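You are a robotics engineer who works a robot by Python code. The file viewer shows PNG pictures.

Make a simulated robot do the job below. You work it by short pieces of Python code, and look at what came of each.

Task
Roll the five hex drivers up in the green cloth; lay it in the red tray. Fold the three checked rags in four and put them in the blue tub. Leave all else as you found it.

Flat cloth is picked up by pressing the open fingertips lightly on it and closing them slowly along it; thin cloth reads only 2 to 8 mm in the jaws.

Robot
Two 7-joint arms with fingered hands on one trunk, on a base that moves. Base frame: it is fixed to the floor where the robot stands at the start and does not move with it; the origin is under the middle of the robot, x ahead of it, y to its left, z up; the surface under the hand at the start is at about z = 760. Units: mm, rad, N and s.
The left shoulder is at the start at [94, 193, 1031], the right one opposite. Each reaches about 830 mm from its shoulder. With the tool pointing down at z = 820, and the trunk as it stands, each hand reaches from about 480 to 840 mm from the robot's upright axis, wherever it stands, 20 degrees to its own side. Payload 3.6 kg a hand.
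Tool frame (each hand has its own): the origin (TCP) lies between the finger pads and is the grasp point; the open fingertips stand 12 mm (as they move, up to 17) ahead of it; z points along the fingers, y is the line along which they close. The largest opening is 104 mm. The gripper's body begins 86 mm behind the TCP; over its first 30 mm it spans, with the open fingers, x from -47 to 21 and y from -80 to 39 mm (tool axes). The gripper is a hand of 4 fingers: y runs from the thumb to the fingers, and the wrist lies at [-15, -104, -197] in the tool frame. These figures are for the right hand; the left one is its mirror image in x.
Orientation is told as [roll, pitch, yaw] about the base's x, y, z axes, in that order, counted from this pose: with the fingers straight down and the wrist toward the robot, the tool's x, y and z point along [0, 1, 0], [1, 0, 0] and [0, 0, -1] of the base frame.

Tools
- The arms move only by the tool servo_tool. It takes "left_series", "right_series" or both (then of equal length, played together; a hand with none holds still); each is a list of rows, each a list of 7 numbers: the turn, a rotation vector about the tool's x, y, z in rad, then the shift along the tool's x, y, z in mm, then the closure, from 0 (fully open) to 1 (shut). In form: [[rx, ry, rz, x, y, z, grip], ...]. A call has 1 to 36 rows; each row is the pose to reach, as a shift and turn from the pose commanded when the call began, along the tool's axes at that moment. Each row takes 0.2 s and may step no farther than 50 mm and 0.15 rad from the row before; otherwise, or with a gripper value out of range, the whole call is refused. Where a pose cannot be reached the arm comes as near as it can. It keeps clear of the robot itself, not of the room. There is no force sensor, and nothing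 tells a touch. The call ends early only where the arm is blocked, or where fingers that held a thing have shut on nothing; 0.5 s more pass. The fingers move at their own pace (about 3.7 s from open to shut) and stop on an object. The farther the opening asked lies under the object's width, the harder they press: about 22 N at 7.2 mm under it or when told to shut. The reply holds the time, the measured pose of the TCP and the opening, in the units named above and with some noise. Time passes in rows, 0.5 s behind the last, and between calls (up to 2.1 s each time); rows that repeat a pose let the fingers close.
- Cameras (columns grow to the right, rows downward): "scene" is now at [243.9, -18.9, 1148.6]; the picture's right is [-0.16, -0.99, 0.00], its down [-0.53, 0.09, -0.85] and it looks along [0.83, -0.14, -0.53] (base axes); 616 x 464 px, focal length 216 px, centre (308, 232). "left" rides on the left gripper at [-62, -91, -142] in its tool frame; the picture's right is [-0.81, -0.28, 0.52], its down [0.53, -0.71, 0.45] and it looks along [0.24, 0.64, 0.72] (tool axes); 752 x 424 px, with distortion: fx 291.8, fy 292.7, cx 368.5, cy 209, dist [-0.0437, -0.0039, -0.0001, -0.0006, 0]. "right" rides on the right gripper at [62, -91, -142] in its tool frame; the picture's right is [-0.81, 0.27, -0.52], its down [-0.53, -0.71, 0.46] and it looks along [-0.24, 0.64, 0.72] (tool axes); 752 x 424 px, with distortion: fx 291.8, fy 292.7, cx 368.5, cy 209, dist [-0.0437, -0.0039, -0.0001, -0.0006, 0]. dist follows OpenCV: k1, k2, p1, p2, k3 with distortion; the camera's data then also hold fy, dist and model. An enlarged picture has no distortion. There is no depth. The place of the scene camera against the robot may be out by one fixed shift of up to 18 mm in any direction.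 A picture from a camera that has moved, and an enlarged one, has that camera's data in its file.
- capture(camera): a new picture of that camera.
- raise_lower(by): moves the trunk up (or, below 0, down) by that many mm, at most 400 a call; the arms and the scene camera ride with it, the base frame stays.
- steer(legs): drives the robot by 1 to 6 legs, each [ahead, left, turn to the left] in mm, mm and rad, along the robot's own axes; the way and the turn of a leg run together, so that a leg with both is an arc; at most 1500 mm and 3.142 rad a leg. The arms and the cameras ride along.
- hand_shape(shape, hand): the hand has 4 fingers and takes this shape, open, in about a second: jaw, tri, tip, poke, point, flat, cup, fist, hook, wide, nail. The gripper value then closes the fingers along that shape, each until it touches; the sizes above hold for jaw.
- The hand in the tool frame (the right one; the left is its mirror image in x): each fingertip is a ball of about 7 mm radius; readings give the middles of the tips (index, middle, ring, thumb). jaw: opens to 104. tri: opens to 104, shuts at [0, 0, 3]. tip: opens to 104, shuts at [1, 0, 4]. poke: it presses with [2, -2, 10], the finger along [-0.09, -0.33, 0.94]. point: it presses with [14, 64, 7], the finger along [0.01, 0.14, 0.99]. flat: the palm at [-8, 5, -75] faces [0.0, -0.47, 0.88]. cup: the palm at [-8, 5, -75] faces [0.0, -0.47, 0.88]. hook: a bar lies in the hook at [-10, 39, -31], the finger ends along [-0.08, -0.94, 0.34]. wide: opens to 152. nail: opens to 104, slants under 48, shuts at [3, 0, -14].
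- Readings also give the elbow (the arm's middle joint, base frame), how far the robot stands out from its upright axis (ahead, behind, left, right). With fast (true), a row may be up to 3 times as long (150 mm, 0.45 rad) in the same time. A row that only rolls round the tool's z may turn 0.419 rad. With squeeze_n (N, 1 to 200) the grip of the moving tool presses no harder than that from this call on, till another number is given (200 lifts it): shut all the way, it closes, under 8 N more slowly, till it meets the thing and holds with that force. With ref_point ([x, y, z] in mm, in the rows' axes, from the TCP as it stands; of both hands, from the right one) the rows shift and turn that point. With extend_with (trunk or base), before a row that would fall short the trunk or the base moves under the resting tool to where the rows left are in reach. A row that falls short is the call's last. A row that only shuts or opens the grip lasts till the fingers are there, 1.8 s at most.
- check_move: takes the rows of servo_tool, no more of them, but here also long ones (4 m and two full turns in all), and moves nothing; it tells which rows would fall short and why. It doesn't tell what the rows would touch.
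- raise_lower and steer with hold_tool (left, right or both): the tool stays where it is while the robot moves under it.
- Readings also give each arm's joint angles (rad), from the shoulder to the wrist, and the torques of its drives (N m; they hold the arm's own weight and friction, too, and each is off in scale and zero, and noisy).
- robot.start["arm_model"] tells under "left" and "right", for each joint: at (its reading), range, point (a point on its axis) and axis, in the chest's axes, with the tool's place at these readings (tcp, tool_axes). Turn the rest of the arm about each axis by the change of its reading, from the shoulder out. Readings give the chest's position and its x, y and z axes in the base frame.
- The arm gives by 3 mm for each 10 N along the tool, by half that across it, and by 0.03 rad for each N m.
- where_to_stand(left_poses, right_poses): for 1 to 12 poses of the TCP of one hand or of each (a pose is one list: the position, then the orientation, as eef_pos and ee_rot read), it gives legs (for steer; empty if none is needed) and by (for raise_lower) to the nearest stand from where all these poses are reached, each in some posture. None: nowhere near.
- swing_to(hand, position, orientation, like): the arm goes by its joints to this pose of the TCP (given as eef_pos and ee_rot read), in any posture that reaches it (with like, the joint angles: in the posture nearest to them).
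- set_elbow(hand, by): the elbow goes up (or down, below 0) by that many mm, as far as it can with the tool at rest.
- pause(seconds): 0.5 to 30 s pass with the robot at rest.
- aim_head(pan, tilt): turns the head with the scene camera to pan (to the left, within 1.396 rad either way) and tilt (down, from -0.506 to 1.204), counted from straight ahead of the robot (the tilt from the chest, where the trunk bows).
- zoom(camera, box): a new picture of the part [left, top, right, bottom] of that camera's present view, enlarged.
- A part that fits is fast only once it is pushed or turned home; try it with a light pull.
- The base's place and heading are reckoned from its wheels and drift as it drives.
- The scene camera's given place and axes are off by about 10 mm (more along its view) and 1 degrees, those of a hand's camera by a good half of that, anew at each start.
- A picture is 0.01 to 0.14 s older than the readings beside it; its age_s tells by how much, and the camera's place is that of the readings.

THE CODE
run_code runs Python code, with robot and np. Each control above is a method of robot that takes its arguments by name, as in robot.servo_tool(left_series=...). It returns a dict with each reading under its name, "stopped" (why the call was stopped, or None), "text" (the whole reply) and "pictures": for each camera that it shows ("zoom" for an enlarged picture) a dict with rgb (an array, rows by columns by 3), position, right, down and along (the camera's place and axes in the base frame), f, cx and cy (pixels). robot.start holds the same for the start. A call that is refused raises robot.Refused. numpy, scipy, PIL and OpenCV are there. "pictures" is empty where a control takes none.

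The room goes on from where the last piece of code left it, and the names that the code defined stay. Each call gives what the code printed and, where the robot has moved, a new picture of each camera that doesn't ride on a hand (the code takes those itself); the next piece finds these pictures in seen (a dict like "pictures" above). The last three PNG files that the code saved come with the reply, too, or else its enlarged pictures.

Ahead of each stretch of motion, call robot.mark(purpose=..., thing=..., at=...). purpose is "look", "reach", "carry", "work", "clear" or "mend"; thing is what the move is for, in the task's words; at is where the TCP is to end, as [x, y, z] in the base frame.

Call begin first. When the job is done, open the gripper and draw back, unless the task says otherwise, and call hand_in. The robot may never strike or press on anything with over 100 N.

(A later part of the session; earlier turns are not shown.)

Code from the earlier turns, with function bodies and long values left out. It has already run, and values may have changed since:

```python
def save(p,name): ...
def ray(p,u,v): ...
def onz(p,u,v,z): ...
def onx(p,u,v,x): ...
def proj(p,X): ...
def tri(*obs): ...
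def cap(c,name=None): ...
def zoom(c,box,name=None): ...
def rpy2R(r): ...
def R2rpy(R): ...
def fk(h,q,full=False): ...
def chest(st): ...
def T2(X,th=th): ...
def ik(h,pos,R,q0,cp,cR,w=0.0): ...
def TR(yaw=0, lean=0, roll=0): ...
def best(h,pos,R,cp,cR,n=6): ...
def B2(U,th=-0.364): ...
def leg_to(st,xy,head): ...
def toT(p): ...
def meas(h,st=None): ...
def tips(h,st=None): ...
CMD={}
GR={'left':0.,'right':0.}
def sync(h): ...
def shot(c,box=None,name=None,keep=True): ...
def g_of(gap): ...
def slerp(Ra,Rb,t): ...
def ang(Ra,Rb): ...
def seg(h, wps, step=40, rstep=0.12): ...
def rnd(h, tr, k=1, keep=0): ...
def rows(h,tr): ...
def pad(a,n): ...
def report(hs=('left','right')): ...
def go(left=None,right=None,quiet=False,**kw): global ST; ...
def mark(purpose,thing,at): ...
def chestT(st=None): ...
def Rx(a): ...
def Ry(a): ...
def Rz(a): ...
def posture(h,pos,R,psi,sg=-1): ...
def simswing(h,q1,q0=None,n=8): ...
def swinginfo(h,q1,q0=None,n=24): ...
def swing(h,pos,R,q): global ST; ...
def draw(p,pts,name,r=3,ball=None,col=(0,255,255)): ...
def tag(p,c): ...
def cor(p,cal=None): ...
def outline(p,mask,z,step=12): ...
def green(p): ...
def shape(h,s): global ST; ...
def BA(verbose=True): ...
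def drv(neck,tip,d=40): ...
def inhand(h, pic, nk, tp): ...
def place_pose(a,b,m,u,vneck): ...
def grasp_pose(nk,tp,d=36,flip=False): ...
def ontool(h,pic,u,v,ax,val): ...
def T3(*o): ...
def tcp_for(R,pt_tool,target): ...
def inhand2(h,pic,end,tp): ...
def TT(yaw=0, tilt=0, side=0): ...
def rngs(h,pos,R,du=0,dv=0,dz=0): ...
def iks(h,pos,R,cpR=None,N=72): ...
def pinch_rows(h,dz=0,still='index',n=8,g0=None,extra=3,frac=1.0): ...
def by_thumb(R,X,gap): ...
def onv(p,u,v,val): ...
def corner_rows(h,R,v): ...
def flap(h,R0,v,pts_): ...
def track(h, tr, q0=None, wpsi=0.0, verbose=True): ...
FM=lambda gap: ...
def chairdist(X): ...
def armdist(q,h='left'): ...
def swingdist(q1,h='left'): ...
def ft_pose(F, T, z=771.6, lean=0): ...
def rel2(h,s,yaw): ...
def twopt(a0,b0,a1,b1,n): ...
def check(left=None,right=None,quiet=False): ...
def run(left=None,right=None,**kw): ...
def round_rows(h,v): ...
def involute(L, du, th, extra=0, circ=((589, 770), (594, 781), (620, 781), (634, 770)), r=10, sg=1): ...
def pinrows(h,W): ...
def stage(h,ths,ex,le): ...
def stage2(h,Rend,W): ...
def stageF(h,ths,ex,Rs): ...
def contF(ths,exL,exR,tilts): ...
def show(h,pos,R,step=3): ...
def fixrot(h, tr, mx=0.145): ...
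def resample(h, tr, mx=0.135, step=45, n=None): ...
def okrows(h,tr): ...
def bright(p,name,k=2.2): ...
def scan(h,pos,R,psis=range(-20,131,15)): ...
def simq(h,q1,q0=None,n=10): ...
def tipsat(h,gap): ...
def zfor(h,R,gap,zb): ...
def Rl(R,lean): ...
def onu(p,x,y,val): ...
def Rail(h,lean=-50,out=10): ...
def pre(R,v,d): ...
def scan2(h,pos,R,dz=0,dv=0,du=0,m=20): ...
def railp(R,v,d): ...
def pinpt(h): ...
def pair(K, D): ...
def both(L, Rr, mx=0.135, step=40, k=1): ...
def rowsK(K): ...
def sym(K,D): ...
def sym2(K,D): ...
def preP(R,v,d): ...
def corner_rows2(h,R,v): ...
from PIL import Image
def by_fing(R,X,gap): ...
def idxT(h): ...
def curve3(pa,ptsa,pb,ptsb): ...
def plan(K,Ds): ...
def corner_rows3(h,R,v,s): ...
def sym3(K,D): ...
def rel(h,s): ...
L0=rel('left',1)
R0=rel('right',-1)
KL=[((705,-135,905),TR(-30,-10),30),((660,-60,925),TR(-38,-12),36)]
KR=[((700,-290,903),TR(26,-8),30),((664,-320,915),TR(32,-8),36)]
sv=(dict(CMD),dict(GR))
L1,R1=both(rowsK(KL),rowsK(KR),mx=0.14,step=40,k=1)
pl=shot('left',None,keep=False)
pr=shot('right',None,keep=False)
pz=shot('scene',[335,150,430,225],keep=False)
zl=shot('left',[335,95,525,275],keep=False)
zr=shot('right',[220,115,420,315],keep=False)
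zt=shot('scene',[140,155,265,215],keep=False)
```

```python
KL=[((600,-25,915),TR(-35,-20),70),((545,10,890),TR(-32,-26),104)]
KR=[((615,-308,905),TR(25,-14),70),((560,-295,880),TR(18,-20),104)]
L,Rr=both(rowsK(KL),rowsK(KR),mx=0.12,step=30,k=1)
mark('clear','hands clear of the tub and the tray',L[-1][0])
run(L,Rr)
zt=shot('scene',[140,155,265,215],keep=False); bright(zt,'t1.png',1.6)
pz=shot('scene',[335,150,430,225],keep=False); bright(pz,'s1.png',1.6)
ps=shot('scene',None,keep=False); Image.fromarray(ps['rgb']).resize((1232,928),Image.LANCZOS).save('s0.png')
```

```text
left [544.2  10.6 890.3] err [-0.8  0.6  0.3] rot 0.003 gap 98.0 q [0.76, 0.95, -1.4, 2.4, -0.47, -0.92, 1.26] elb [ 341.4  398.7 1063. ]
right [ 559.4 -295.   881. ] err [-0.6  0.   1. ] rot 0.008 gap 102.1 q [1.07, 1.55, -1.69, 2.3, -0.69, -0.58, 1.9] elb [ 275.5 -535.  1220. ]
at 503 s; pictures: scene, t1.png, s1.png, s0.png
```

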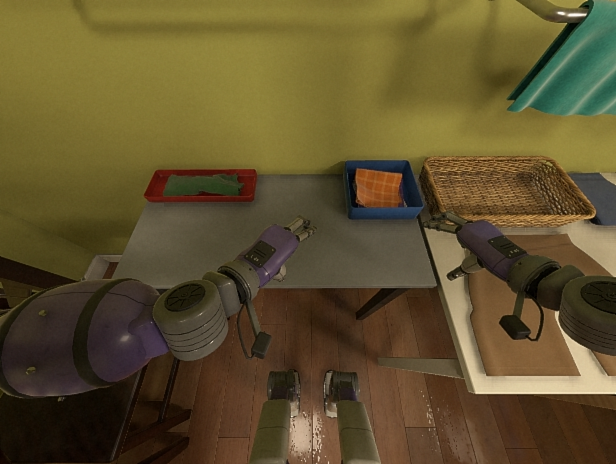

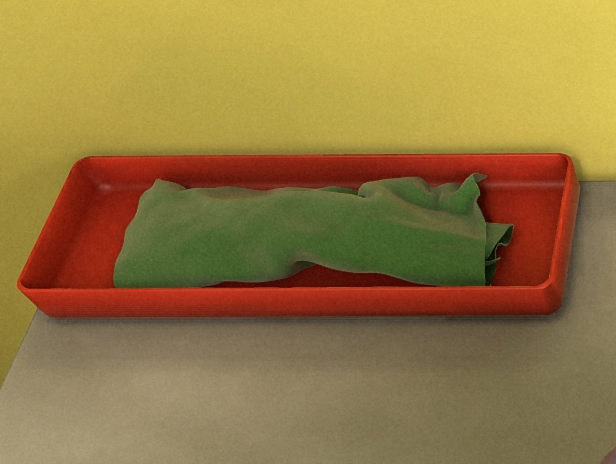

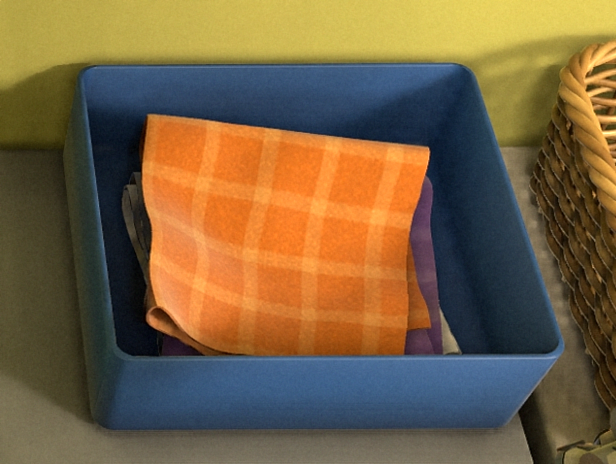

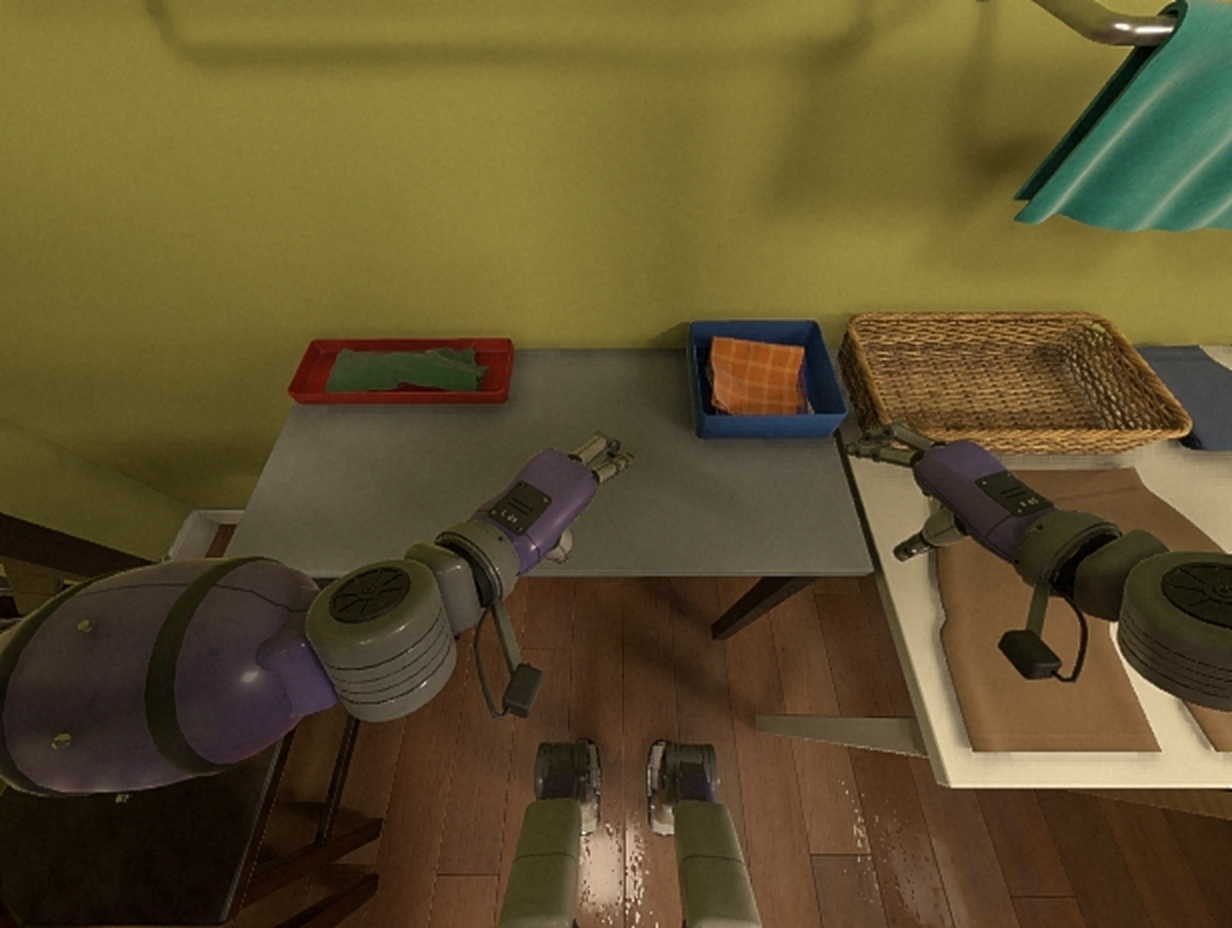

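Request:
hand_in()

```text
Handed in.
```

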